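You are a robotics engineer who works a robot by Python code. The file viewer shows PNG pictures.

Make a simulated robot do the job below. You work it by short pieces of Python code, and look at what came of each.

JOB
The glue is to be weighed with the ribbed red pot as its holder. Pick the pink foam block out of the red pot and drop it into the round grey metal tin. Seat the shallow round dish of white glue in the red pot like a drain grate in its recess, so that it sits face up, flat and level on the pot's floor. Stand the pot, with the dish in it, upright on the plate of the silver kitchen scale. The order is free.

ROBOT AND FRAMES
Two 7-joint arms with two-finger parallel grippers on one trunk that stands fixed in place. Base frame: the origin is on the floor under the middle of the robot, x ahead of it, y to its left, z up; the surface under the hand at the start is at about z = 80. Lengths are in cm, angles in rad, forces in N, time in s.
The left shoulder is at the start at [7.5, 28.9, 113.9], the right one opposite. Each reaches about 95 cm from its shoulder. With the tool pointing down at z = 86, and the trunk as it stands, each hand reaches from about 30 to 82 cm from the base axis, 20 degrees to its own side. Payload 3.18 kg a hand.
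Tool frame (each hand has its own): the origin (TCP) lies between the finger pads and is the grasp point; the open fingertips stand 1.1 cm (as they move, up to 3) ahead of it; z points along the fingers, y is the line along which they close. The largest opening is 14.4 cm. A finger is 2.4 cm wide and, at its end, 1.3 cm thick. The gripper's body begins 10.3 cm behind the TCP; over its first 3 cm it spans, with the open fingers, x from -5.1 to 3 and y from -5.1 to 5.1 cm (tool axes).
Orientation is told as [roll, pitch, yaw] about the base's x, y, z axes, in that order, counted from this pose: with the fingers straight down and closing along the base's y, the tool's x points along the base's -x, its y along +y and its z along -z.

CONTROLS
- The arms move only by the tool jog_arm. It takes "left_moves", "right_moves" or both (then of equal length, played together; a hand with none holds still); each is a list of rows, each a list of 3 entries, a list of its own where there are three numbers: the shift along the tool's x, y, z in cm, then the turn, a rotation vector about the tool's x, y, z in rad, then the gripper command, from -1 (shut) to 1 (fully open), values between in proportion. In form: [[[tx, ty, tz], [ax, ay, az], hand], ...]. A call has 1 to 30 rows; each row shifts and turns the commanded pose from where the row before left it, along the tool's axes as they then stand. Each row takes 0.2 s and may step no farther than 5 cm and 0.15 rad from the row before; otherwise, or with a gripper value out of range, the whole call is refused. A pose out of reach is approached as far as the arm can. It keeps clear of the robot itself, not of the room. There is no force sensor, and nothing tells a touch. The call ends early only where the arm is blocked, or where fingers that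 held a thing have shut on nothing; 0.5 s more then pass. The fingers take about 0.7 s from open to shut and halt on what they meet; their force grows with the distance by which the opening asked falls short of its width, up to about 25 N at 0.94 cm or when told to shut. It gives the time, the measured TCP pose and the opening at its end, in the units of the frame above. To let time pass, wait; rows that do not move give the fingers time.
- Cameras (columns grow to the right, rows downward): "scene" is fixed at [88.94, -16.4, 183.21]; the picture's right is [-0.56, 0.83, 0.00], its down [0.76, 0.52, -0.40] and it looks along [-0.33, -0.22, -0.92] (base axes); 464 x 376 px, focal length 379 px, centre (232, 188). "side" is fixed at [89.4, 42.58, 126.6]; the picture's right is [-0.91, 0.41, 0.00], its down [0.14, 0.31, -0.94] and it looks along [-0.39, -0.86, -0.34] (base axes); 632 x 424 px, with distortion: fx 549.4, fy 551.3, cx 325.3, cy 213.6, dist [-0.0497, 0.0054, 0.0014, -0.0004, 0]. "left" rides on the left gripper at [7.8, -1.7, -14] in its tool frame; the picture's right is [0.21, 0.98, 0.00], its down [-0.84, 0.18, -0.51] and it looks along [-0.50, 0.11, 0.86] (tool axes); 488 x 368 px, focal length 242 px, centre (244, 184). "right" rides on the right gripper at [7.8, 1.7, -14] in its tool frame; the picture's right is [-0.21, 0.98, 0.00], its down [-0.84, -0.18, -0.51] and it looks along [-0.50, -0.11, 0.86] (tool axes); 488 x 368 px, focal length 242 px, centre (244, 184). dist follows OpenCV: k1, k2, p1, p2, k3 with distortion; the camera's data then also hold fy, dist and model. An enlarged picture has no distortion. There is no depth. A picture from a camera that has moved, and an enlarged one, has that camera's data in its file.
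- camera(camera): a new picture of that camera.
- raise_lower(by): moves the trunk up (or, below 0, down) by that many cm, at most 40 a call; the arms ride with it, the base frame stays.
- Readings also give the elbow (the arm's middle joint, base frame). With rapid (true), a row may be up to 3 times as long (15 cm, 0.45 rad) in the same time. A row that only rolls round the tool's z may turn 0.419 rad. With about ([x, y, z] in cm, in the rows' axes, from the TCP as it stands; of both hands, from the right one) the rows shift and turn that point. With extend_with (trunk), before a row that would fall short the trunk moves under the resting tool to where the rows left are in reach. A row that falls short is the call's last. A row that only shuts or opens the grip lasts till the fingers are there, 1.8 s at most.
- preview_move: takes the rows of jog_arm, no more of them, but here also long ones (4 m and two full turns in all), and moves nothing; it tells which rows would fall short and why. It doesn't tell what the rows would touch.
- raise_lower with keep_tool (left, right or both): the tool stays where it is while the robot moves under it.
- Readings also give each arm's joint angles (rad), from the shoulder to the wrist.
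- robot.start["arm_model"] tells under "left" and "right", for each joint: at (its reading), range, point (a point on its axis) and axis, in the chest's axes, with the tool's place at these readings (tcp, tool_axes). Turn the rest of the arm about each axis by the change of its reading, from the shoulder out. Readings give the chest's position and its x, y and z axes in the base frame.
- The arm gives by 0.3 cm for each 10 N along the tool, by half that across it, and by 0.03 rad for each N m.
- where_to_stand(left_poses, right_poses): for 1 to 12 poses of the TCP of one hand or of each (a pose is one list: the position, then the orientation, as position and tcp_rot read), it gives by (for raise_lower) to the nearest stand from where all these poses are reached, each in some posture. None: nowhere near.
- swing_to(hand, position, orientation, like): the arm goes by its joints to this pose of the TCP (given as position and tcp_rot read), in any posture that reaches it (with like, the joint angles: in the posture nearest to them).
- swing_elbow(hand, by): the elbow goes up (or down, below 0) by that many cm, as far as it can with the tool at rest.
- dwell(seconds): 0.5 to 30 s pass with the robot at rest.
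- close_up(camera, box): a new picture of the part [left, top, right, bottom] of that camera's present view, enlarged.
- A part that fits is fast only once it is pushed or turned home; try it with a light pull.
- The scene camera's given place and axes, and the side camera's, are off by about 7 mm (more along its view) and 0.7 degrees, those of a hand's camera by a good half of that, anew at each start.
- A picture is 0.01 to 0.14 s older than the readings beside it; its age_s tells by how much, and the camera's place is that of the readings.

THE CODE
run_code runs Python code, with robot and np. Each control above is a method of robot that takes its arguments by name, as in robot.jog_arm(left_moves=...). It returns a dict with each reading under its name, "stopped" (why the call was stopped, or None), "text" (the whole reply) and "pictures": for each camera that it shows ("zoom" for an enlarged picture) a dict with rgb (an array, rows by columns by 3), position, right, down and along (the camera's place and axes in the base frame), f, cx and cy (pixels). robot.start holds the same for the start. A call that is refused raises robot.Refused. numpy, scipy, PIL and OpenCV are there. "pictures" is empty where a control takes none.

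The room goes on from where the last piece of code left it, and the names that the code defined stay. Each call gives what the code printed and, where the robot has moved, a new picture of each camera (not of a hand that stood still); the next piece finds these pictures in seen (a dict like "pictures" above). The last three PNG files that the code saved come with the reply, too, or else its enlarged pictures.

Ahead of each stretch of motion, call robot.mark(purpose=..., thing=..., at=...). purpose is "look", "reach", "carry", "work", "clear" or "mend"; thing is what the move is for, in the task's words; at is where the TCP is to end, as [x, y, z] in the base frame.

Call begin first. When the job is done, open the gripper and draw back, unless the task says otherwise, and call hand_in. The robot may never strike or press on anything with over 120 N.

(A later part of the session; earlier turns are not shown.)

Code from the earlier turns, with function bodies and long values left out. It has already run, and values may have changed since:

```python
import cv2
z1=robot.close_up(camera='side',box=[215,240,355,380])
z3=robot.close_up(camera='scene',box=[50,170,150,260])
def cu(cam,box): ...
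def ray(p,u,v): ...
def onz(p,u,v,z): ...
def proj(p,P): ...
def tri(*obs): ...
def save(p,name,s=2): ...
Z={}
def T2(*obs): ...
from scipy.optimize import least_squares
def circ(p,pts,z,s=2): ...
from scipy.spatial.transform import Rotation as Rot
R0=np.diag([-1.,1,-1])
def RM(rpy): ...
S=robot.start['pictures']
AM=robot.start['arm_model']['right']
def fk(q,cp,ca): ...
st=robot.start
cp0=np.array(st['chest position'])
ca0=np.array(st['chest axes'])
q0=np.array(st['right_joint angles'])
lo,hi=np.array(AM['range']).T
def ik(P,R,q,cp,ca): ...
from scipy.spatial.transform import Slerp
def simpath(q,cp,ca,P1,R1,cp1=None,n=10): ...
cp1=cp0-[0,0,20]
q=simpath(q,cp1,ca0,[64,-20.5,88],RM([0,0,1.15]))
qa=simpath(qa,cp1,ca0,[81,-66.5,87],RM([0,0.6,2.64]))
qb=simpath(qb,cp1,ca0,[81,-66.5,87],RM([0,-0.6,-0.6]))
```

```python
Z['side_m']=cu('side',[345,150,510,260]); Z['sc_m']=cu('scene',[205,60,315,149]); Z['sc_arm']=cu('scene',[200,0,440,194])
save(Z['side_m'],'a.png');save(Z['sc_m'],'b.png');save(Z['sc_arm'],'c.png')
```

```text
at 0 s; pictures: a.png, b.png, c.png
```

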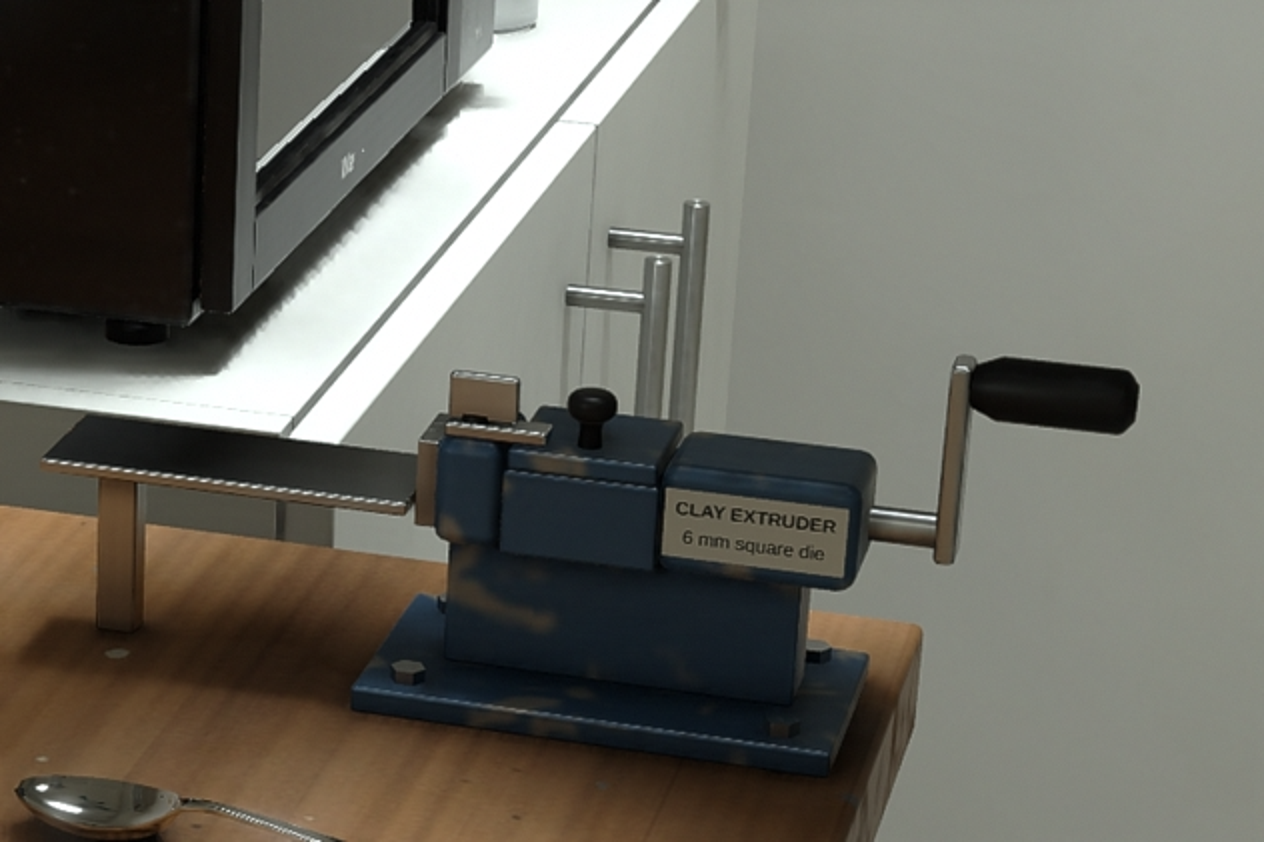

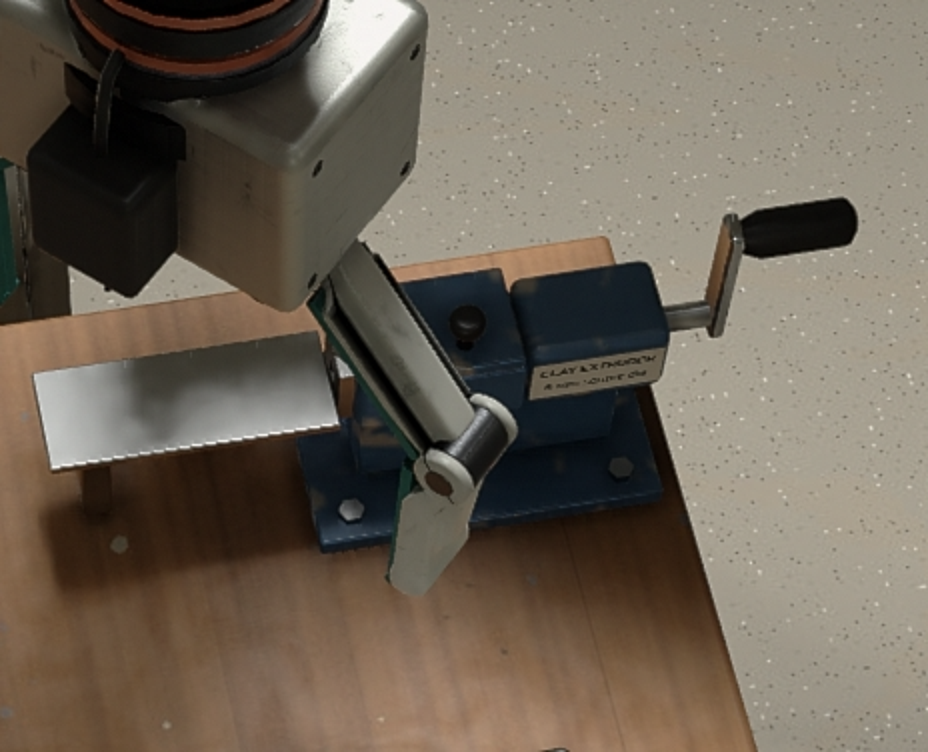

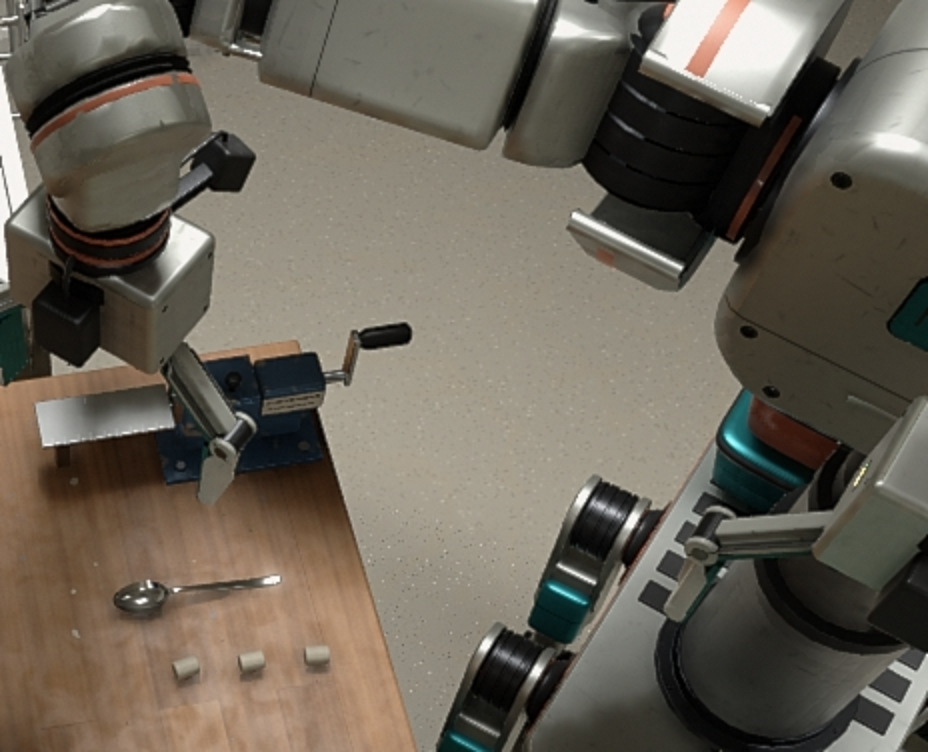

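```python
def row(P0,Ra,P1,Rb,g):
    return [list(map(float,Ra.T@(np.array(P1)-P0))),list(map(float,Rot.from_matrix(Ra.T@Rb).as_rotvec())),float(g)]
def G(w): return float(np.clip(w/14.4*2-1,-1,1))
P=np.array(st['right_position']);R=RM(st['right_tcp_rot'])
way=[([64,-20.5,93],[0,0,.705]),([64,-20.5,84],[0,0,.705]),([64,-20.5,92],[0,0,.705]),([65,-44,90],[0,0,.9]),([58,-34,84],[0,0,1.15]),([64,-20.5,88],[0,0,1.15]),([64,-20.5,90],[0,0.75,1.8]),([64,-20.5,85],[0,0.75,1.8]),([66,-26,97],[0,0.75,1.9]),([81,-66.5,95],[0,0.75,2.64]),([81,-66.5,87],[0,0.75,2.64])]
rows=[];q=q0
for p,r in way:
    rows.append(row(P,R,p,RM(r),1));P=np.array(p,float);R=RM(r)
    q=simpath(q,cp0,ca0,p,R)
print(robot.preview_move(right_moves=rows)['text'])
```

```text
[ 64.  -20.5  93. ] q [ 1.58  0.5  -1.27  1.42 -2.52  2.26  2.51] err 0.0 elbow [ 40.74 -43.88 110.98] wrist [ 64.  -20.5 118.1]
[ 64.  -20.5  84. ] q [ 1.41  0.5  -1.25  1.42 -2.57  2.11  2.57] err 0.0 elbow [ 39.84 -43.76 105.42] wrist [ 64.  -20.5 109.1]
[ 64.  -20.5  92. ] q [ 1.56  0.51 -1.27  1.42 -2.53  2.24  2.52] err 0.0 elbow [ 40.66 -43.91 110.34] wrist [ 64.  -20.5 117.1]
[ 65 -44  90] q [ 1.56  0.87 -1.31  1.31 -2.42  2.1   1.94] err 0.0 elbow [ 33.25 -54.72 111.12] wrist [ 65.  -44.  115.1]
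[ 58 -34  84] q [ 1.39  0.89 -1.28  1.7  -2.42  2.02  2.1 ] err 0.0 elbow [ 31.91 -55.31 107.21] wrist [ 58.  -34.  109.1]
[ 64.  -20.5  88. ] q [ 1.53  0.52 -1.33  1.43 -2.46  2.11  2.15] err 0.0 elbow [ 40.36 -44.24 109.12] wrist [ 64.  -20.5 113.1]
[ 64.  -20.5  90. ] q [ 1.86  0.15 -1.98  1.35 -2.63  2.32  1.63] err 0.0 elbow [ 43.66 -31.44 118.66] wrist [ 60.11  -3.84 108.36]
[ 64.  -20.5  85. ] q [ 1.76  0.14 -1.99  1.32 -2.66  2.27  1.69] err 0.0 elbow [ 43.99 -31.06 115.07] wrist [ 60.11  -3.84 103.36]
[ 66 -26  97] q [ 2.    0.3  -1.99  1.46 -2.61  2.28  1.48] err 0.0 elbow [ 41.88 -36.77 123.49] wrist [ 60.46  -9.81 115.36]
[ 81.  -66.5  95. ] q [ 1.77  0.91 -1.76  0.93 -2.19  1.02  0.42] err 0.0 elbow [ 32.4  -55.64 115.24] wrist [ 65.98 -58.27 113.36]
[ 81.  -66.5  87. ] q [ 1.63  0.88 -1.74  0.88 -2.19  0.87  0.53] err 0.0 elbow [ 33.   -55.02 111.62] wrist [ 65.99 -58.27 105.36]
every row is in reach
at 0 s; pictures: scene, side
```

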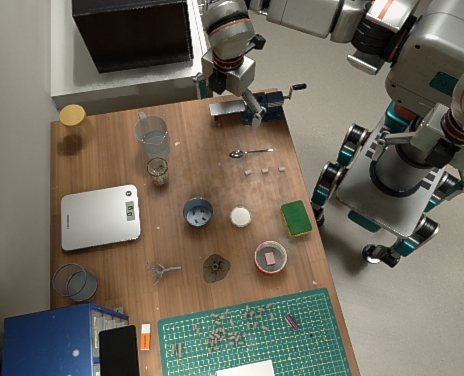

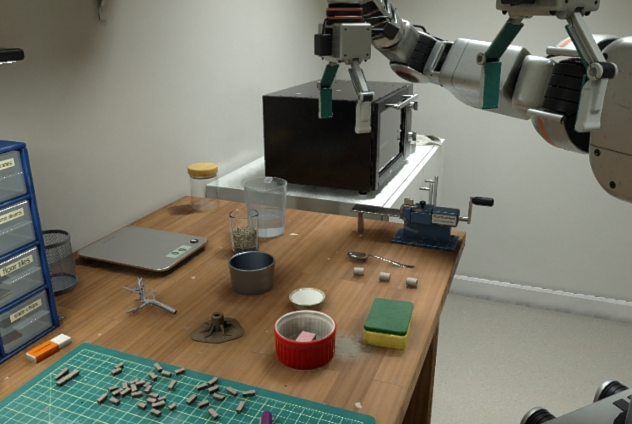

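```python
def tiles(cam,base,zoom=3,region=(40,95,-75,0)):
    H,W=base['rgb'].shape[:2];out=[]
    w,h=W/zoom,H/zoom
    xs,ys=np.meshgrid(np.arange(region[0],region[1],1.),np.arange(region[2],region[3],1.))
    Pw=np.c_[xs.ravel(),ys.ravel(),np.full(xs.size,80.)]
    Pw=Pw[(Pw-base['position'])@base['along']>5]
    uv=proj(base,Pw)
    for i in range(zoom):
        for j in range(zoom):
            b=[int(i*w),int(j*h),min(W,int((i+1)*w)+1),min(H,int((j+1)*h)+1)]
            if ((uv[:,0]>b[0])&(uv[:,0]<b[2])&(uv[:,1]>b[1])&(uv[:,1]<b[3])).sum()>15:
                out.append(cu(cam,b))
    return out
RES=16;REG=(40,95,-75,0)
def rect(ts,z=80.,reg=REG,res=RES):
    xs,ys=np.meshgrid(reg[0]+np.arange(int((reg[1]-reg[0])*res))/res,reg[2]+np.arange(int((reg[3]-reg[2])*res))/res,indexing='ij')
    Pw=np.c_[xs.ravel(),ys.ravel(),np.full(xs.size,z)]
    out=np.zeros(xs.shape+(3,),np.uint8)
    for t in ts:
        uv=proj(t,Pw).reshape(xs.shape+(2,)).astype(np.float32)
        H,W=t['rgb'].shape[:2]
        m=(uv[...,0]>=0)&(uv[...,0]<=W)&(uv[...,1]>=0)&(uv[...,1]<=H)&(((Pw-t['position'])@t['along']).reshape(xs.shape)>0)
        im=cv2.remap(t['rgb'],uv[...,0]-.5,uv[...,1]-.5,cv2.INTER_LINEAR,borderMode=cv2.BORDER_REPLICATE)
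        out[m]=im[m]
    return out
TL={'scene':tiles('scene',S['scene'],5),'side':tiles('side',S['side'],4),'r0':tiles('right',S['right'],4),'left':tiles('left',S['left'],4)}
RI={k:rect(v) for k,v in TL.items()}
save(RI['scene'],'a.png',1);save(RI['r0'],'b.png',1);save(RI['side'],'c.png',1)
Z['r0_fL']=cu('right',[95,165,185,233]);Z['r0_fR']=cu('right',[330,120,420,188])
```

```text
at 0 s; pictures: a.png, b.png, c.png
```

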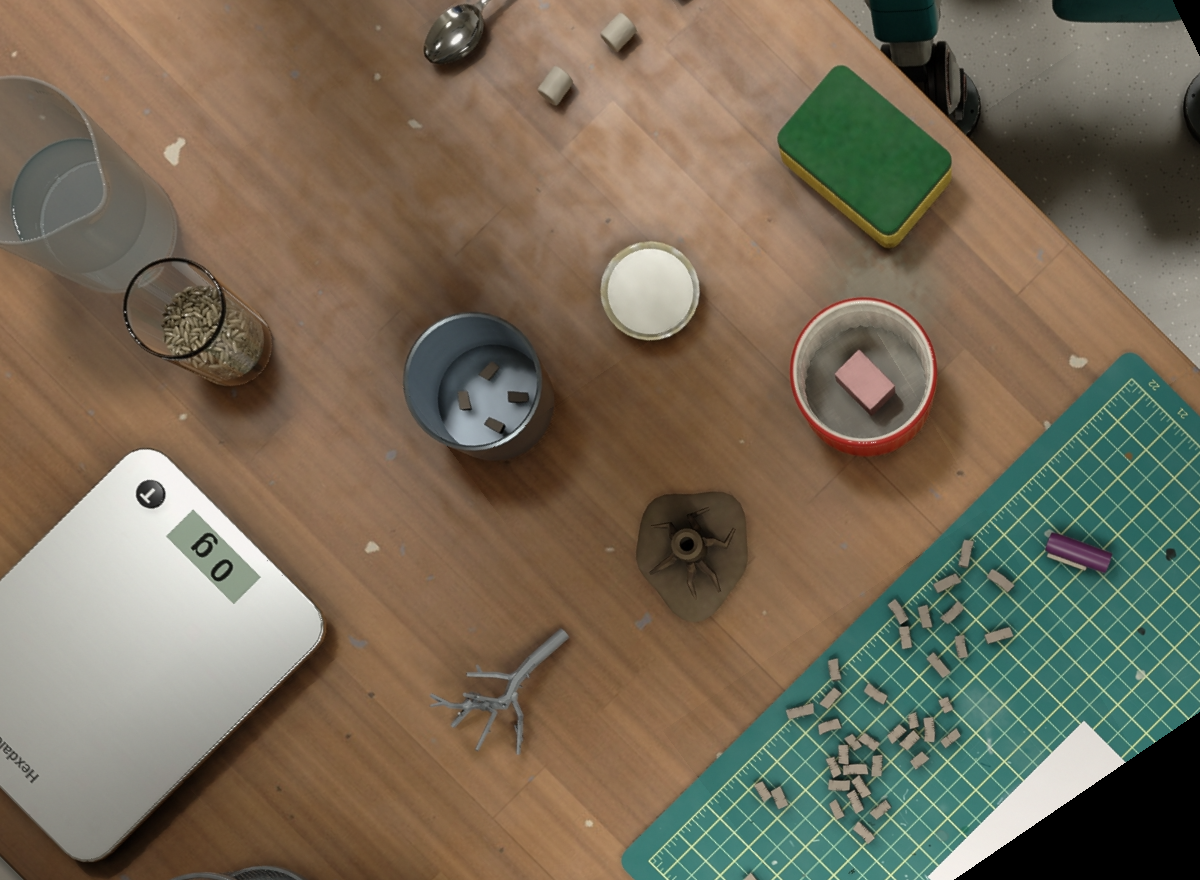

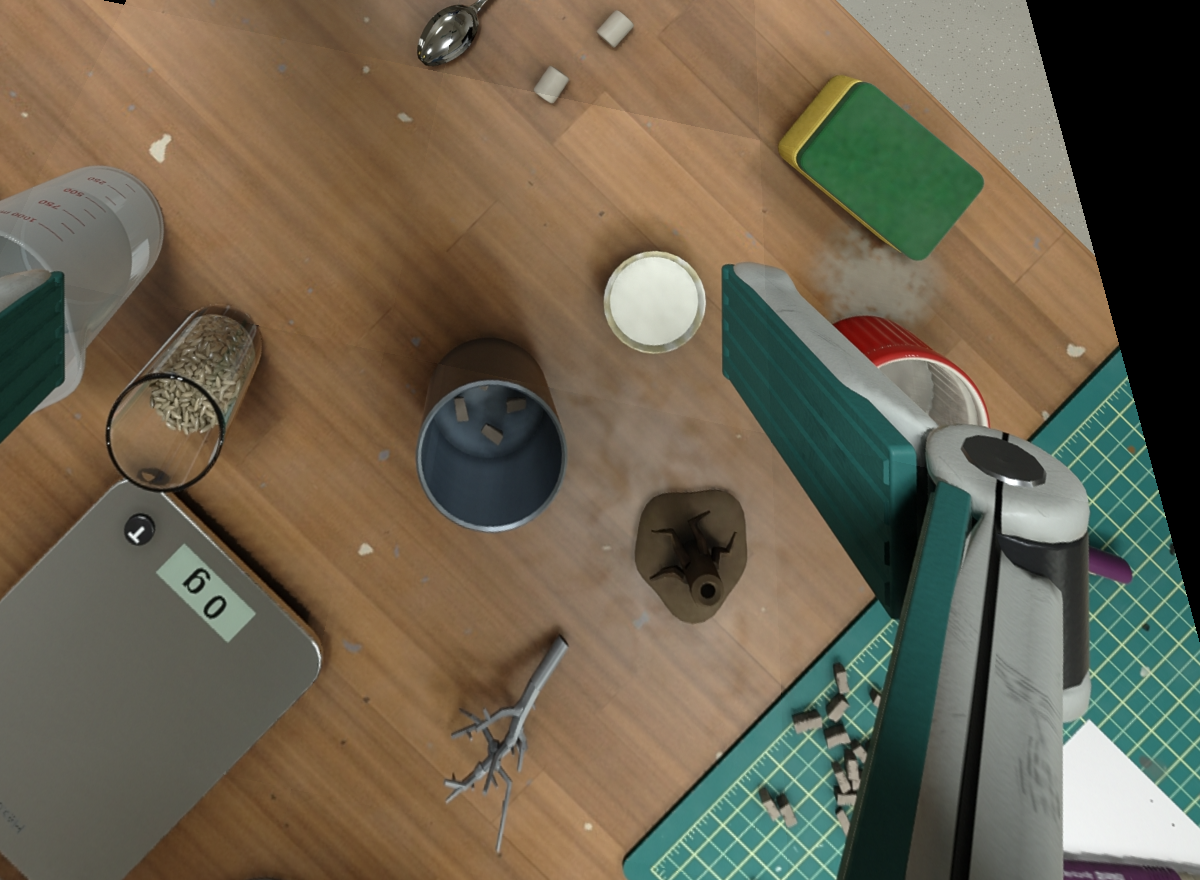

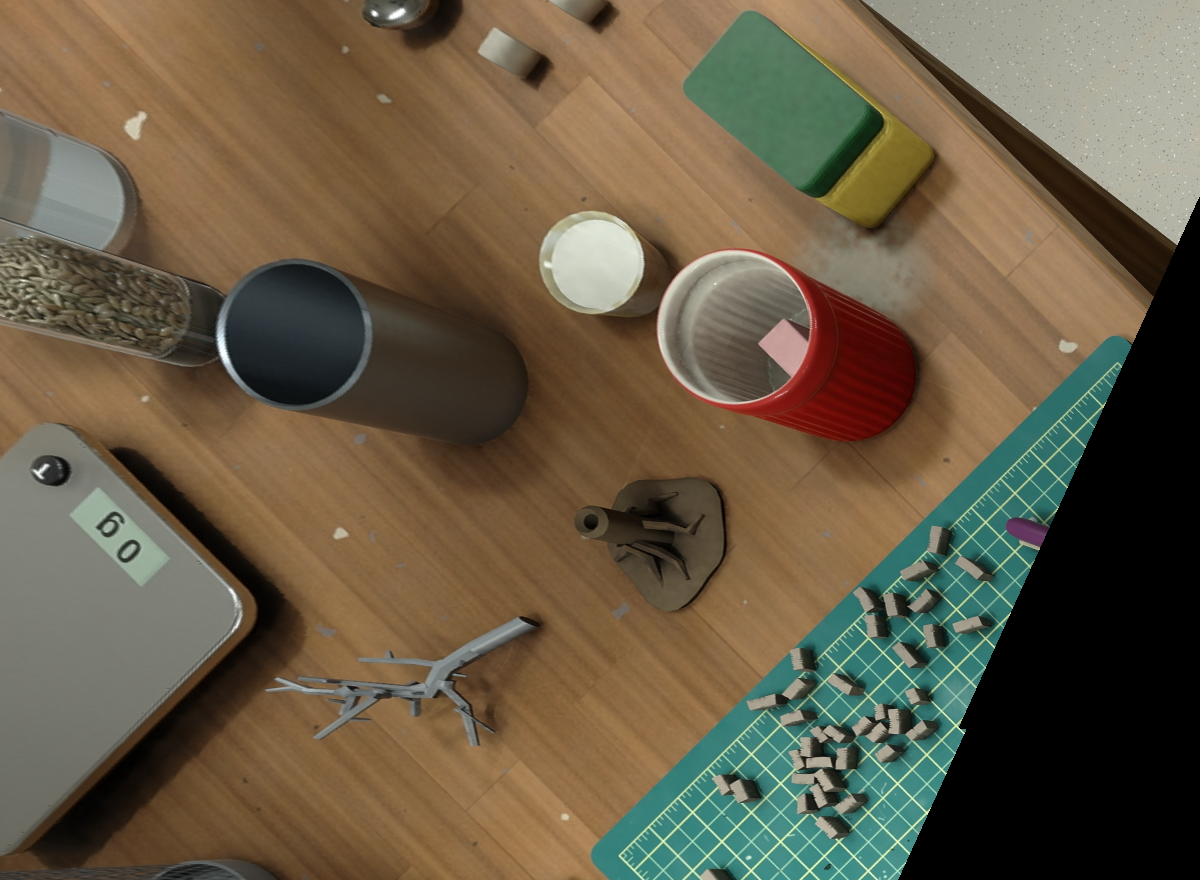

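```python
CMD={'P':np.array(st['right_position'],float),'R':RM(st['right_tcp_rot']),'w':14.4}
def bez(ctrl,t):
    c=[np.array(x,float) for x in ctrl]
    while len(c)>1: c=[a+(b-a)*t for a,b in zip(c,c[1:])]
    return c[0]
def plan(ctrl,rpy=None,w=None,n=None,vmax=4.0,wmax=0.13,wspan=(0,1),rspan=(0,1)):
    P0,Ra,w0=CMD['P'],CMD['R'],CMD['w']
    Rb=Ra if rpy is None else RM(rpy); w=w0 if w is None else w
    ts=np.linspace(0,1,300);C=np.array([bez([P0]+list(ctrl),t) for t in ts])
    s=np.r_[0,np.cumsum(np.linalg.norm(np.diff(C,axis=0),axis=1))];L=s[-1]
    rv=Rot.from_matrix(Ra.T@Rb).as_rotvec()
    k=n or 2
    while True:
        u=np.arange(1,k+1)/k; u=0.35*u+0.65*(u*u*(3-2*u))
        rows=[];poses=[];P,R=P0,Ra
        for x in u:
            Pn=np.array([np.interp(x*L,s,C[:,i]) for i in range(3)]) if L>1e-6 else P0
            xr=np.clip((x-rspan[0])/(rspan[1]-rspan[0]),0,1);xw=np.clip((x-wspan[0])/(wspan[1]-wspan[0]),0,1)
            Rn=Ra@Rot.from_rotvec(rv*xr).as_matrix();wn=w0+(w-w0)*xw
            rows.append(row(P,R,Pn,Rn,G(wn)));poses.append((Pn,Rn,wn));P,R=Pn,Rn
        if n or (max(np.linalg.norm(r[0]) for r in rows)<=vmax and max(np.linalg.norm(r[1]) for r in rows)<=wmax): break
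        k+=1
    return rows,poses
def run(rows,poses):
    global last
    last=robot.jog_arm(right_moves=rows)
    CMD['P'],CMD['R'],CMD['w']=poses[-1]
    print(len(rows),'rows; stopped',last['stopped'],'t',last['time_s'],'cmd',CMD['P'],'pos',last['right_position'],last['right_tcp_rot'],'w',last['right_gripper_width'],'q',last['right_joint angles'],'elbow',last['right_elbow'],'chest',last['chest position'])
    return last
def go(*a,**k): return run(*plan(*a,**k))
def grip(w,n=1):
    return run([[[0,0,0],[0,0,0],G(w)]]*n,[(CMD['P'],CMD['R'],w)])
robot.mark(purpose='reach',thing='pink foam block',at=[64.2,-20.5,91.5])
go([[62,-23.5,102],[64.2,-20.5,91.5]],[0,0,.705],3.4,wspan=(0,.85))
```

```text
13 rows; stopped None t 3.3 cmd [ 64.2 -20.5  91.5] pos [64.02, -20.67, 91.37] [0.001, 0.001, 0.705] w 3.36 q [1.599, 0.522, -1.353, 1.421, -2.421, 2.145, 2.574] elbow [40.56, -44.44, 111.66] chest [5.54, -0.05, 114.07]
at 3 s; pictures: scene, right, side
```

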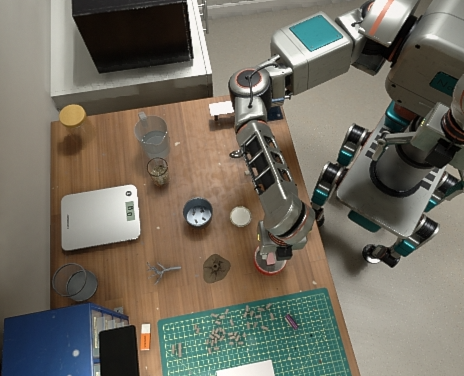

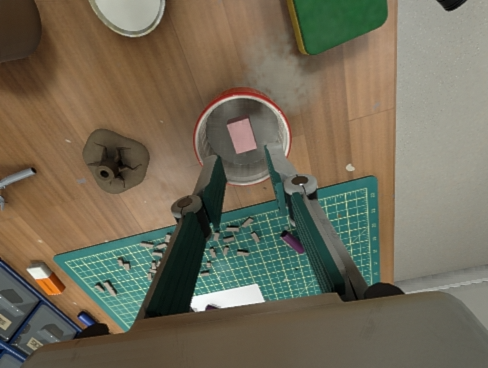

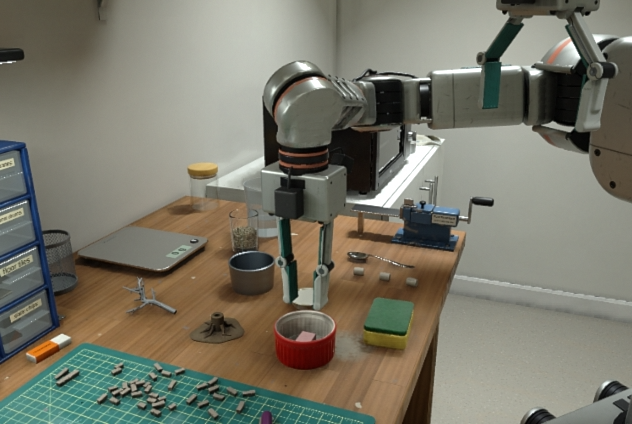

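```python
st1=last;S1=dict(seen)
TL['r1']=tiles('right',S1['right'],2,region=(45,95,-50,0))
Z['r1_pot']=cu('right',[165,78,325,199]);Z['side1']=cu('side',[215,250,395,371]);Z['sc1']=cu('scene',[232,227,309,289])
save(Z['r1_pot'],'a.png');save(Z['side1'],'b.png');save(Z['sc1'],'c.png')
print(robot.camera(camera='right')['text'])
```

```text
taken
at 3 s; pictures: a.png, b.png, c.png
```

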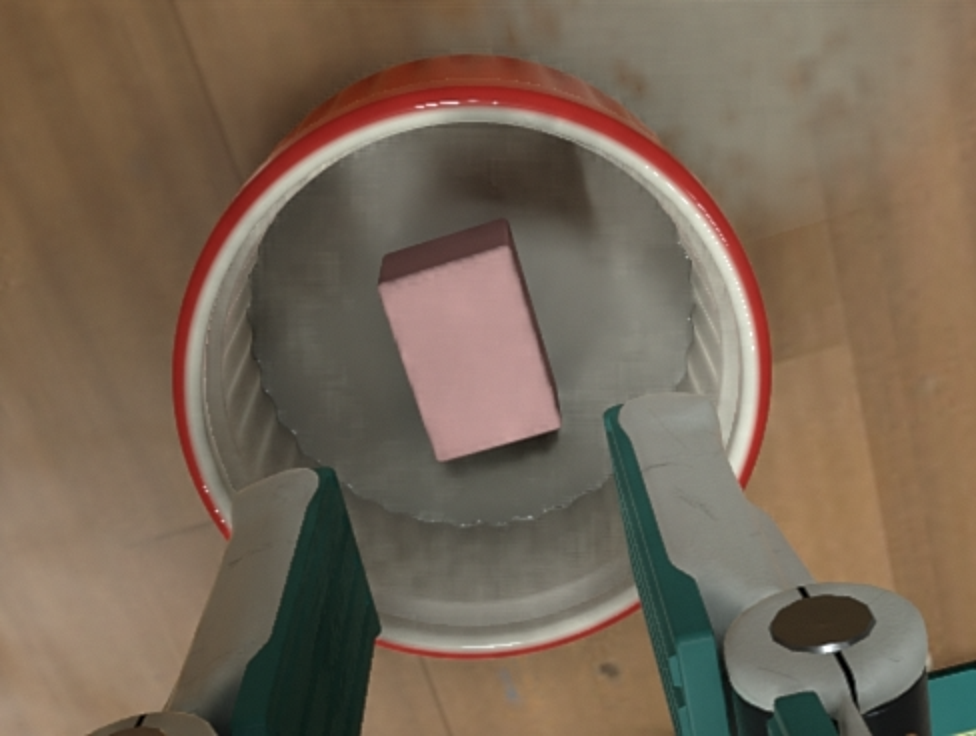

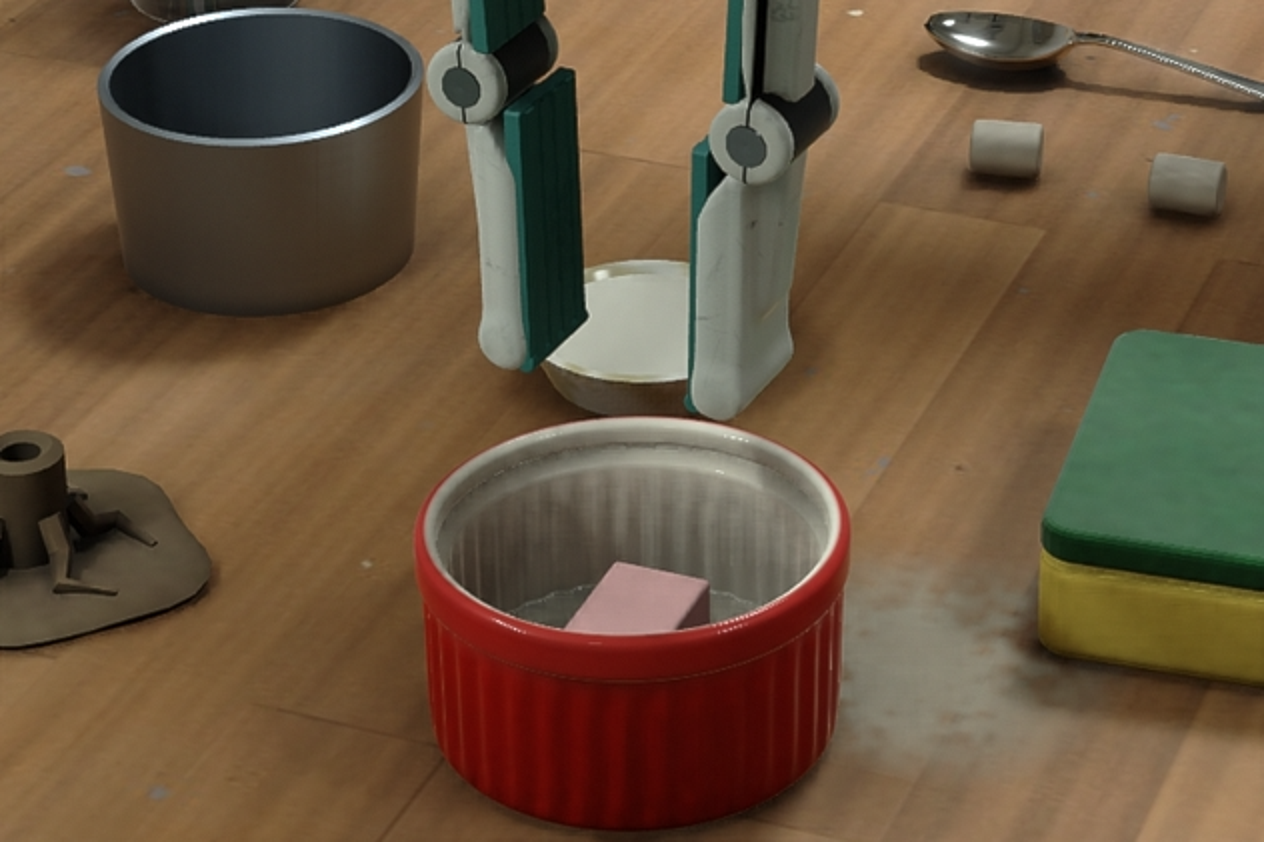

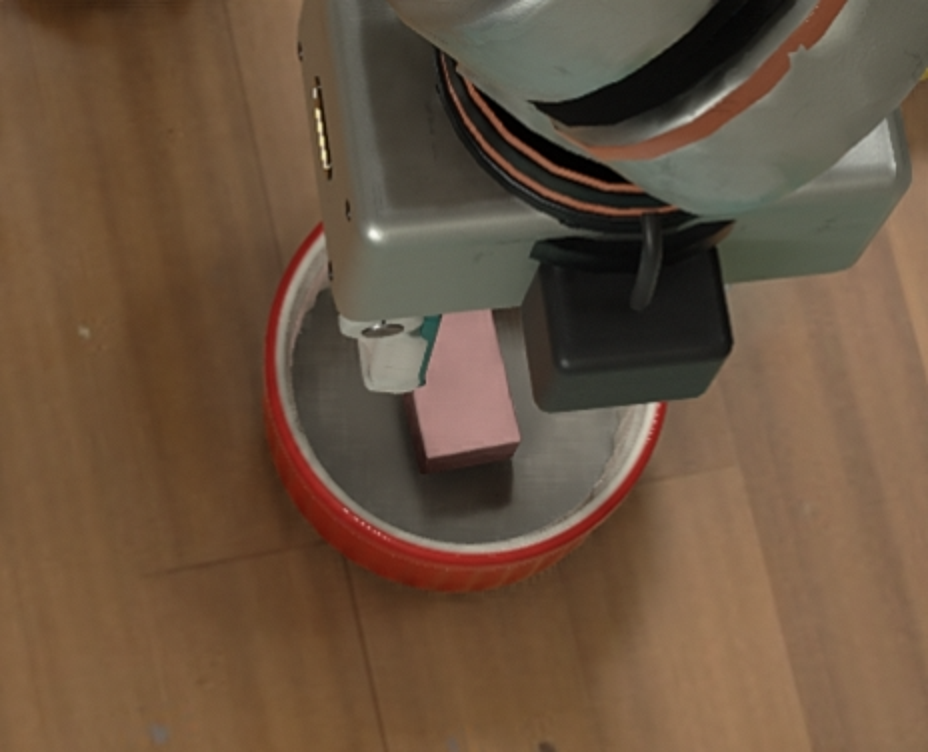

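```python
RI['r1']=rect(TL['r1'])
seeds=[(175,151),(415,124),(377,77),(295,74),(608,220),(183,417),(391,455),(372,547),(359,643),(371,694),(643,622),(589,823),(1077,361),(960,473),(1039,252),(610,549),(764,613),(843,546),(933,493),(741,242),(538,190),(279,789)]
Hs={'r0':cv2.findHomography(np.float32([(175,151),(415,124),(359,643),(589,823),(1077,361)]),np.float32([(161,148),(404,118),(351,647),(588,827),(1075,350)]))[0],
    'side':cv2.findHomography(np.float32([(175,151),(415,124),(359,643),(589,823),(1077,361)]),np.float32([(136,125),(383,99),(326,631),(565,817),(1067,346)]))[0]}
def hp(im):
    f=im.astype(np.float32);return cv2.GaussianBlur(f,(0,0),1)-cv2.GaussianBlur(f,(0,0),6)
BASE={'scene':TL['scene'][0],'side':TL['side'][0],'r0':TL['r0'][0],'left':TL['left'][0],'r1':TL['r1'][0]}
def r2w(u,v): return np.array([REG[0]+v/RES,REG[2]+u/RES,80.])
def nrm(p,u,v): return np.array([(u-p['cx'])/p['f'],(v-p['cy'])/p['f']])
OBS=[]
A=hp(RI['scene'])
for i,(u,v) in enumerate(seeds): OBS.append(('scene',('t',i),nrm(BASE['scene'],*proj(BASE['scene'],r2w(u,v))[0])))
def match(k,sr,th=0.72):
    B=hp(RI[k]);out=[]
    for i,(u,v) in enumerate(seeds):
        c=cv2.perspectiveTransform(np.float32([[(u,v)]]),Hs.get(k,np.eye(3)))[0,0].round().astype(int);h=11
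        if min(c)-h-sr<0: continue
        Wn=B[c[1]-h-sr:c[1]+h+sr+1,c[0]-h-sr:c[0]+h+sr+1]
        m=cv2.matchTemplate(Wn,A[v-h:v+h+1,u-h:u+h+1],cv2.TM_CCOEFF_NORMED)
        y,x=np.unravel_index(m.argmax(),m.shape)
        if m.max()<th or x in(0,m.shape[1]-1) or y in (0,m.shape[0]-1): continue
        dx=.5*(m[y,x-1]-m[y,x+1])/(m[y,x-1]-2*m[y,x]+m[y,x+1]);dy=.5*(m[y-1,x]-m[y+1,x])/(m[y-1,x]-2*m[y,x]+m[y+1,x])
        uu,vv=c[0]-sr+x+dx,c[1]-sr+y+dy
        out.append((i,round(float(uu-u),1),round(float(vv-v),1),round(float(m.max()),2)))
        OBS.append((k,('t',i),nrm(BASE[k],*proj(BASE[k],r2w(uu,vv))[0])))
    print(k,out)
match('r0',6);match('side',6);match('left',22);match('r1',20)
save(Z['r0_fL'],'a.png');save(Z['r0_fR'],'b.png')
Z['r1_f']=cu('right',[160,130,325,254]);save(Z['r1_f'],'c.png')
```

```text
r0 [(0, -14.3, -3.4, 0.99), (1, -10.7, -6.8, 0.97), (2, -11.3, -7.0, 0.98), (3, -12.8, -6.1, 0.94), (4, -6.6, -7.3, 0.74), (6, -6.9, 0.1, 0.98), (7, -6.5, 2.1, 0.99), (8, -5.9, 4.1, 0.99), (9, -5.0, 4.9, 0.99), (10, -1.9, -1.1, 0.89), (11, -0.8, 3.1, 0.99), (12, -2.4, -11.1, 0.99), (14, -3.4, -11.8, 0.97), (15, -3.1, -1.6, 0.93), (16, -1.2, -3.2, 0.92), (19, -4.6, -8.5, 0.85), (21, -5.7, 8.1, 0.96)]
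side [(0, -39.0, -26.0, 0.99), (1, -30.7, -25.4, 0.97), (2, -32.1, -27.0, 0.98), (3, -35.3, -27.5, 0.87), (5, -38.0, -18.0, 0.99), (6, -31.0, -15.6, 0.89), (7, -31.4, -13.8, 0.99), (8, -31.2, -11.2, 0.97), (10, -22.6, -10.7, 0.98), (11, -23.9, -6.5, 0.98), (12, -10.2, -15.2, 0.99), (13, -13.7, -13.0, 0.98), (14, -10.9, -18.1, 0.99), (16, -19.2, -10.5, 0.94), (17, -17.0, -11.8, 0.97), (18, -14.0, -12.5, 0.95), (19, -19.7, -20.2, 0.85), (21, -33.8, -8.2, 0.96)]
left [(1, 9.9, -7.1, 0.98), (4, 10.6, -5.8, 0.74), (7, 7.7, -2.3, 0.99), (8, 7.3, -1.3, 0.98), (9, 6.9, -0.4, 0.97), (12, 13.7, -1.6, 0.99), (13, 11.8, -0.5, 0.93), (14, 13.9, -3.3, 0.98), (16, 9.7, 0.5, 0.94), (17, 10.7, -0.1, 0.9), (19, 12.0, -4.2, 0.74), (21, 6.0, 0.1, 0.97)]
r1 [(10, -0.7, 3.9, 0.99), (11, -0.5, 9.9, 0.98), (12, 2.9, -5.5, 0.98), (13, 3.2, -2.5, 0.79), (14, 1.7, -6.3, 0.98), (15, -1.8, 2.6, 0.96), (16, 1.6, 2.1, 0.92)]
at 3 s; pictures: a.png, b.png, c.png
```

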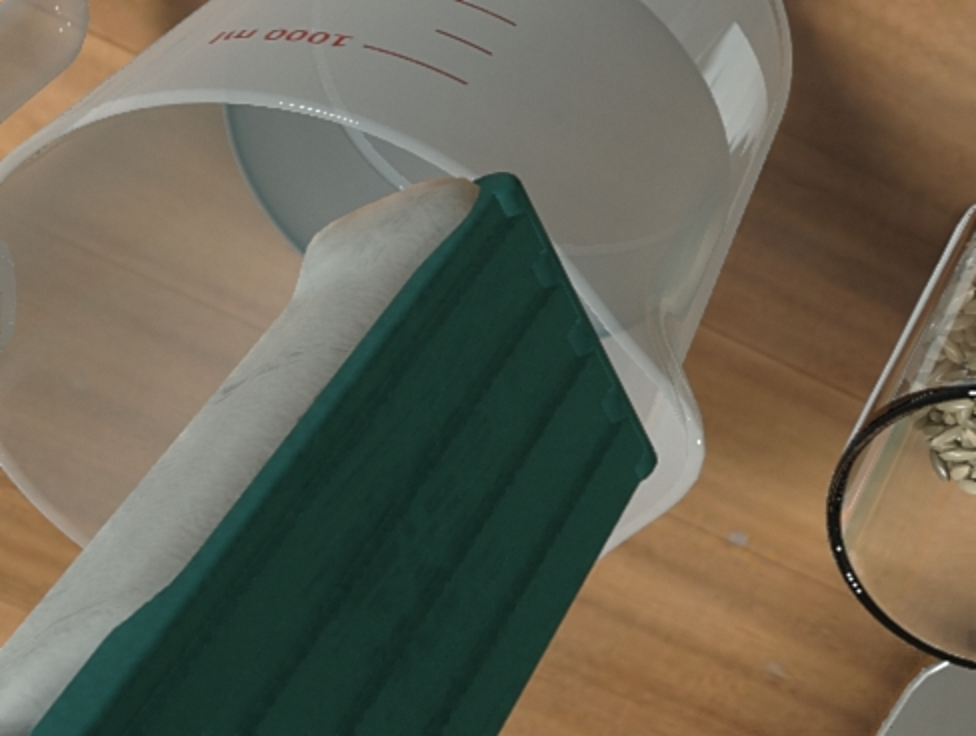

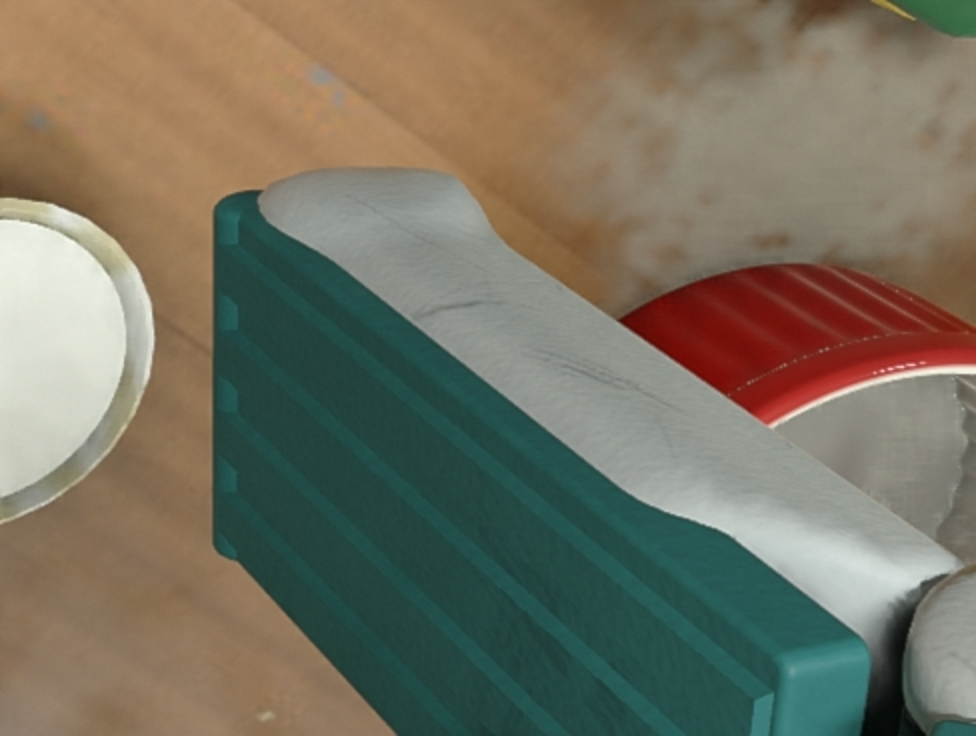

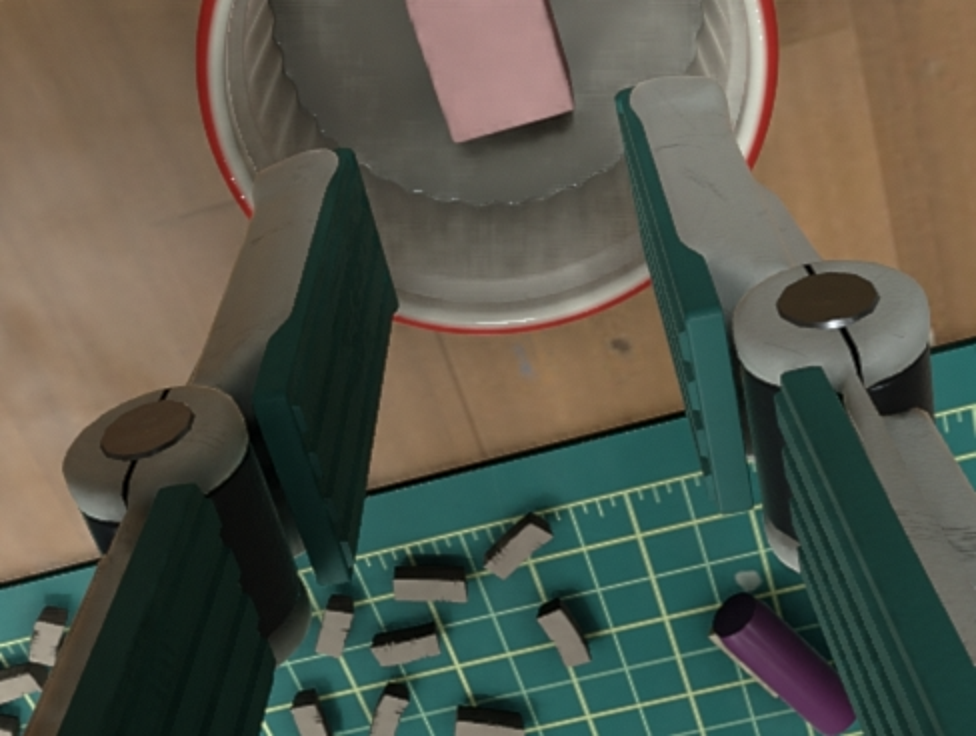

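```python
def add(view,zk,key,u,v): OBS.append((view,key,nrm(Z[zk],u/2,v/2)))
STATE={'r0':(np.array(st['right_position']),RM(st['right_tcp_rot']),14.36),'left':(np.array(st['left_position']),RM(st['left_tcp_rot']),14.39),'r1':(np.array(st1['right_position']),RM(st1['right_tcp_rot']),3.36)}
for view,zk,key,u,v in [
 ('r0','r0_fL',('f','r0',1,-1),515,172),('r0','r0_fL',('f','r0',-1,-1),658,468),('r0','r0_fR',('f','r0',1,1),213,200),('r0','r0_fR',('f','r0',-1,1),213,550),
 ('side','side_rf',('f','r0',-1,-1),378,618),('side','side_rf',('f','r0',1,-1),497,610),('side','side_rf',('f','r0',-1,1),738,765),
 ('side','side_lf',('f','left',-1,-1),199,521),('side','side_lf',('f','left',1,-1),315,513),('side','side_lf',('f','left',-1,1),872,670),
 ('r1','r1_f',('f','r1',1,-1),353,149),('r1','r1_f',('f','r1',-1,-1),399,308),('r1','r1_f',('f','r1',1,1),614,93),
 ('side','side1',('f','r1',-1,-1),533,371),('side','side1',('f','r1',1,-1),588,320),('side','side1',('f','r1',-1,1),685,408),
 ('side','side1',('k','r1',-1,-1),460,87),('side','side1',('k','r1',-1,1),746,147),('r1','r1_f',('k','r1',1,-1),147,430),('r1','r1_f',('k','r1',1,1),828,299),
 ('side','side_rf',('k','r0',-1,-1),343,274),('side','side_rf',('k','r0',-1,1),776,394),('side','side_lf',('k','left',-1,-1),182,153),('side','side_lf',('k','left',-1,1),1018,241),
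 ('scene','sc_m',('k','r0',-1,1),439,485),
 ('scene','sc_pot',('p','b1'),398,322),('left','l_pot',('p','b1'),385,327),('side','side_pot',('p','b1'),575,348),('r1','r1_pot',('p','b1'),378,286),
 ('scene','sc_pot',('p','b2'),490,306),('left','l_pot',('p','b2'),466,275),('side','side_pot',('p','b2'),733,381),('r1','r1_pot',('p','b2'),511,245),
 ('scene','sc_pot',('p','b3'),519,441),('left','l_pot',('p','b3'),577,397),('r1','r1_pot',('p','b3'),560,428),
 ('scene','sc_pot',('p','b4'),427,459),('left','l_pot',('p','b4'),497,446),('r1','r1_pot',('p','b4'),438,462),
 ('left','l_pot',('p','b2low'),496,236),('r1','r1_pot',('p','b2low'),507,218),
 ('scene','sc_pot',('p','b3low'),513,457),('left','l_pot',('p','b3low'),602,354),
 ('scene','sc_scale',('p','d1'),676,268),('r0','r_scale',('p','d1'),470,286),('side','side_scale',('p','d1'),934,393),
 ('scene','sc_scale',('p','d3'),758,417),('r0','r_scale',('p','d3'),681,314),('side','side_scale',('p','d3'),874,493)]:
    add(view,zk,key,u,v)
OBS.append(('r0',('k','r0',1,1),nrm(BASE['r0'],*proj(BASE['r0'],r2w(1003,461))[0])))
def camof(v): return v if v in('scene','side','left') else 'right'
def corr(p,view,X):
    Rc=np.array([p['right'],p['down'],p['along']]).T;d=X['c_'+camof(view)]
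    pos=np.array(p['position'])+Rc@d[:3];Rc=Rc@Rot.from_rotvec(d[3:]).as_matrix()
    if 's_'+view in X:
        e=X['s_'+view];Re=Rot.from_rotvec(e[3:]).as_matrix();c=STATE[view][0]
        pos=c+e[:3]+Re@(pos-c);Rc=Re@Rc
    o=dict(p);o.update(position=pos,right=Rc[:,0],down=Rc[:,1],along=Rc[:,2]);return o
def BA():
    X={'c_'+c:np.zeros(6) for c in('scene','side','left','right')}
    for s in STATE: X['s_'+s]=np.zeros(6);X['tip_'+s]=np.array([1.1 if STATE[s][2]>14 else 2.8])
    X['zt']=np.array([80.]);X['g']=np.array([1.1,1.4,1.0,6.])
    for v,k,_ in OBS:
        if k[0]=='t': X[k]=r2w(*seeds[k[1]])[:2]
        if k[0]=='p': X[k]=np.array([65,-30,82.])
    keys=list(X);sz=np.cumsum([0]+[len(X[k]) for k in keys])
    un=lambda x:{k:x[a:b] for k,a,b in zip(keys,sz,sz[1:])}
    def f(x):
        X=un(x);C={v:corr(BASE[v],v,X) for v in BASE};r=[]
        Rs={s:Rot.from_rotvec(X['s_'+s][3:]).as_matrix()@STATE[s][1] for s in STATE}
        for v,k,m in OBS:
            sg=.03
            if k[0]=='t': P=np.r_[X[k],X['zt']]
            elif k[0]=='p': P=X[k];sg=.04
            else:
                p,R,w=STATE[k[1]];g=X['g'];t=X['tip_'+k[1]][0]
                l=[k[2]*g[0],k[3]*w/2,t] if k[0]=='f' else [k[2]*g[1],k[3]*(w/2+g[2]),t-g[3]]
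                P=p+X['s_'+k[1]][:3]+Rs[k[1]]@l;sg=.08 if k[0]=='f' else .04
            c=C[v];D=P-c['position'];z=D@c['along']
            r+= [(D@c['right']-m[0]*z)/sg,(D@c['down']-m[1]*z)/sg]
        for c in('scene','side','left','right'):
            s=1 if c[0]=='s' else .6
            r+=list(X['c_'+c]/(s*np.array([.6,.6,1,.01,.01,.01])))
        for s in STATE: r+=list(X['s_'+s]/np.array([.08,.08,.08,.003,.003,.003]))
        return np.array(r)
    r=least_squares(f,np.concatenate([X[k] for k in keys]),loss='soft_l1',x_scale='jac')
    X=un(r.x);print('rms',np.sqrt(np.mean(r.fun**2)),'max',np.abs(r.fun).max())
    for k in keys:
        if not(isinstance(k,tuple) and k[0]=='t'): print(k,np.array2string(X[k],precision=3))
    return X
X=BA()
```

```text
rms 0.41091553012478405 max 2.375218005906321
c_scene [-0.479  0.052 -1.266  0.005  0.005 -0.001]
c_side [-0.096  0.325 -0.246 -0.004 -0.002 -0.001]
c_left [-0.558 -0.096 -0.351  0.005 -0.001 -0.001]
c_right [-0.096 -0.065  0.047  0.004  0.002  0.011]
s_r0 [ 0.001  0.035 -0.01   0.    -0.    -0.   ]
tip_r0 [1.188]
s_left [ 0.008 -0.006  0.002 -0.     0.001  0.001]
tip_left [1.181]
s_r1 [-0.018 -0.026  0.008 -0.001 -0.001  0.   ]
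tip_r1 [3.045]
zt [79.885]
g [1.197 1.29  1.432 6.09 ]
('p', 'b1') [ 63.63  -22.746  82.436]
('p', 'b2') [ 62.132 -21.234  82.454]
('p', 'b3') [ 64.384 -19.056  82.445]
('p', 'b4') [ 65.881 -20.55   82.383]
('p', 'b2low') [ 62.131 -21.213  80.751]
('p', 'b3low') [ 64.361 -19.034  80.761]
('p', 'd1') [ 73.523 -64.379  81.723]
('p', 'd3') [ 76.102 -58.475  81.734]
at 3 s; pictures: none, as the robot has not moved
```

```python
def C(k,v): return corr(Z[k],v,X)
def circ3(obs,z0):
    def f(q): return np.concatenate([[np.hypot(*(onz(p,u/2,v/2,q[2])[:2]-q[:2]))-q[3] for u,v in pts] for p,pts in obs])
    c=np.mean([onz(obs[0][0],u/2,v/2,z0) for u,v in obs[0][1]],0)
    r=least_squares(f,[*c,3.5]);return r.x,np.abs(r.fun).max().round(2)
print('dish rim',circ3([(C('sc_dish','scene'),[(627,405),(885,408),(755,284),(757,530)]),(C('r_dish','r0'),[(285,400),(686,345),(520,193),(450,561)]),(C('side_dish','side'),[(410,380),(845,378),(630,270),(620,484)])],81.5))
print('glue',circ3([(C('sc_dish','scene'),[(644,405),(868,408),(755,301),(757,514)]),(C('r_dish','r0'),[(308,395),(654,345),(510,215),(455,534)]),(C('side_dish','side'),[(439,385),(815,380),(630,295)])],81.5))
print('dish foot',circ(C('side_pot','side'),[(470,55),(520,85),(570,96),(700,93),(750,75),(785,50)],79.9))
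print('pot white outer',circ3([(C('sc_pot','scene'),[(276,362),(661,365),(465,171),(470,553)]),(C('side_pot','side'),[(243,280),(961,275),(605,99),(600,476)]),(C('r1_pot','r1'),[(186,390),(759,375),(470,109),(480,651)]),(C('l_pot','left'),[(400,212),(677,435),(480,609)])],85))
print('pot outer',circ(C('r1_pot','r1'),[(173,385),(772,375),(470,86),(480,658)],84.8))
print('pot floor',circ(C('r1_pot','r1'),[(250,310),(693,300),(480,524),(300,445),(600,487)],80.75))
print('pot ledge',circ(C('r1_pot','r1'),[(222,380),(722,370),(480,601)],83.9))
print('pot foot',circ(C('side_pot','side'),[(290,705),(400,780),(600,815),(800,780),(915,700)],79.9))
print('tin',circ3([(C('sc_dish','scene'),[(60,350),(420,345),(240,176),(235,517)]),(C('side1','side'),[(98,88),(425,72),(265,8),(255,147)])],85.5))
b=np.array([X[('p','b%d'%i)] for i in (1,2,3,4)]);print(b.mean(0));d=b[3]-b[0]+b[2]-b[1];print(np.arctan2(d[1],d[0]),np.linalg.norm(b[1]-b[0]),np.linalg.norm(d)/2)
```

```text
dish rim (array([ 58.13, -34.37,  81.3 ,   3.1 ]), np.float64(0.06))
glue (array([ 58.12, -34.38,  81.13,   2.68]), np.float64(0.02))
dish foot (array([ 58.09, -34.49,   2.51]), np.float64(0.03))
pot white outer (array([ 64.  , -20.89,  84.57,   4.26]), np.float64(0.05))
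pot outer (array([ 63.84, -20.96,   4.39]), np.float64(0.01))
pot floor (array([ 63.99, -20.89,   3.79]), np.float64(0.02))
pot ledge (array([ 63.87, -20.96,   3.8 ]), np.float64(0.0))
pot foot (array([ 63.96, -21.01,   4.24]), np.float64(0.03))
tin (array([ 64.7 , -44.41,  84.9 ,   4.2 ]), np.float64(0.07))
[ 64.01 -20.9   82.43]
0.7709606912602218 2.1287922843396094 3.138432463289963
at 3 s; pictures: none, as the robot has not moved
```

```python
def sync(): CMD['P']=np.array(last['right_position'],float)
sync()
robot.mark(purpose='reach',thing='pink foam block',at=[64.0,-20.9,84.2])
rows,poses=plan([[64.0,-20.9,88],[64.0,-20.9,84.2]],[0,0,.771],3.4,vmax=1.7,rspan=(0,.6))
run(rows,poses)
Z['r2']=cu('right',[165,90,325,211]);save(Z['r2'],'a.png')
```

```text
6 rows; stopped None t 5.0 cmd [ 64.  -20.9  84.2] pos [64.28, -20.8, 84.21] [0.001, 0.001, 0.768] w 3.36 q [1.478, 0.518, -1.356, 1.405, -2.442, 2.019, 2.559] elbow [40.16, -44.2, 107.48] chest [5.55, -0.05, 114.07]
at 5 s; pictures: scene, right, side, a.png
```

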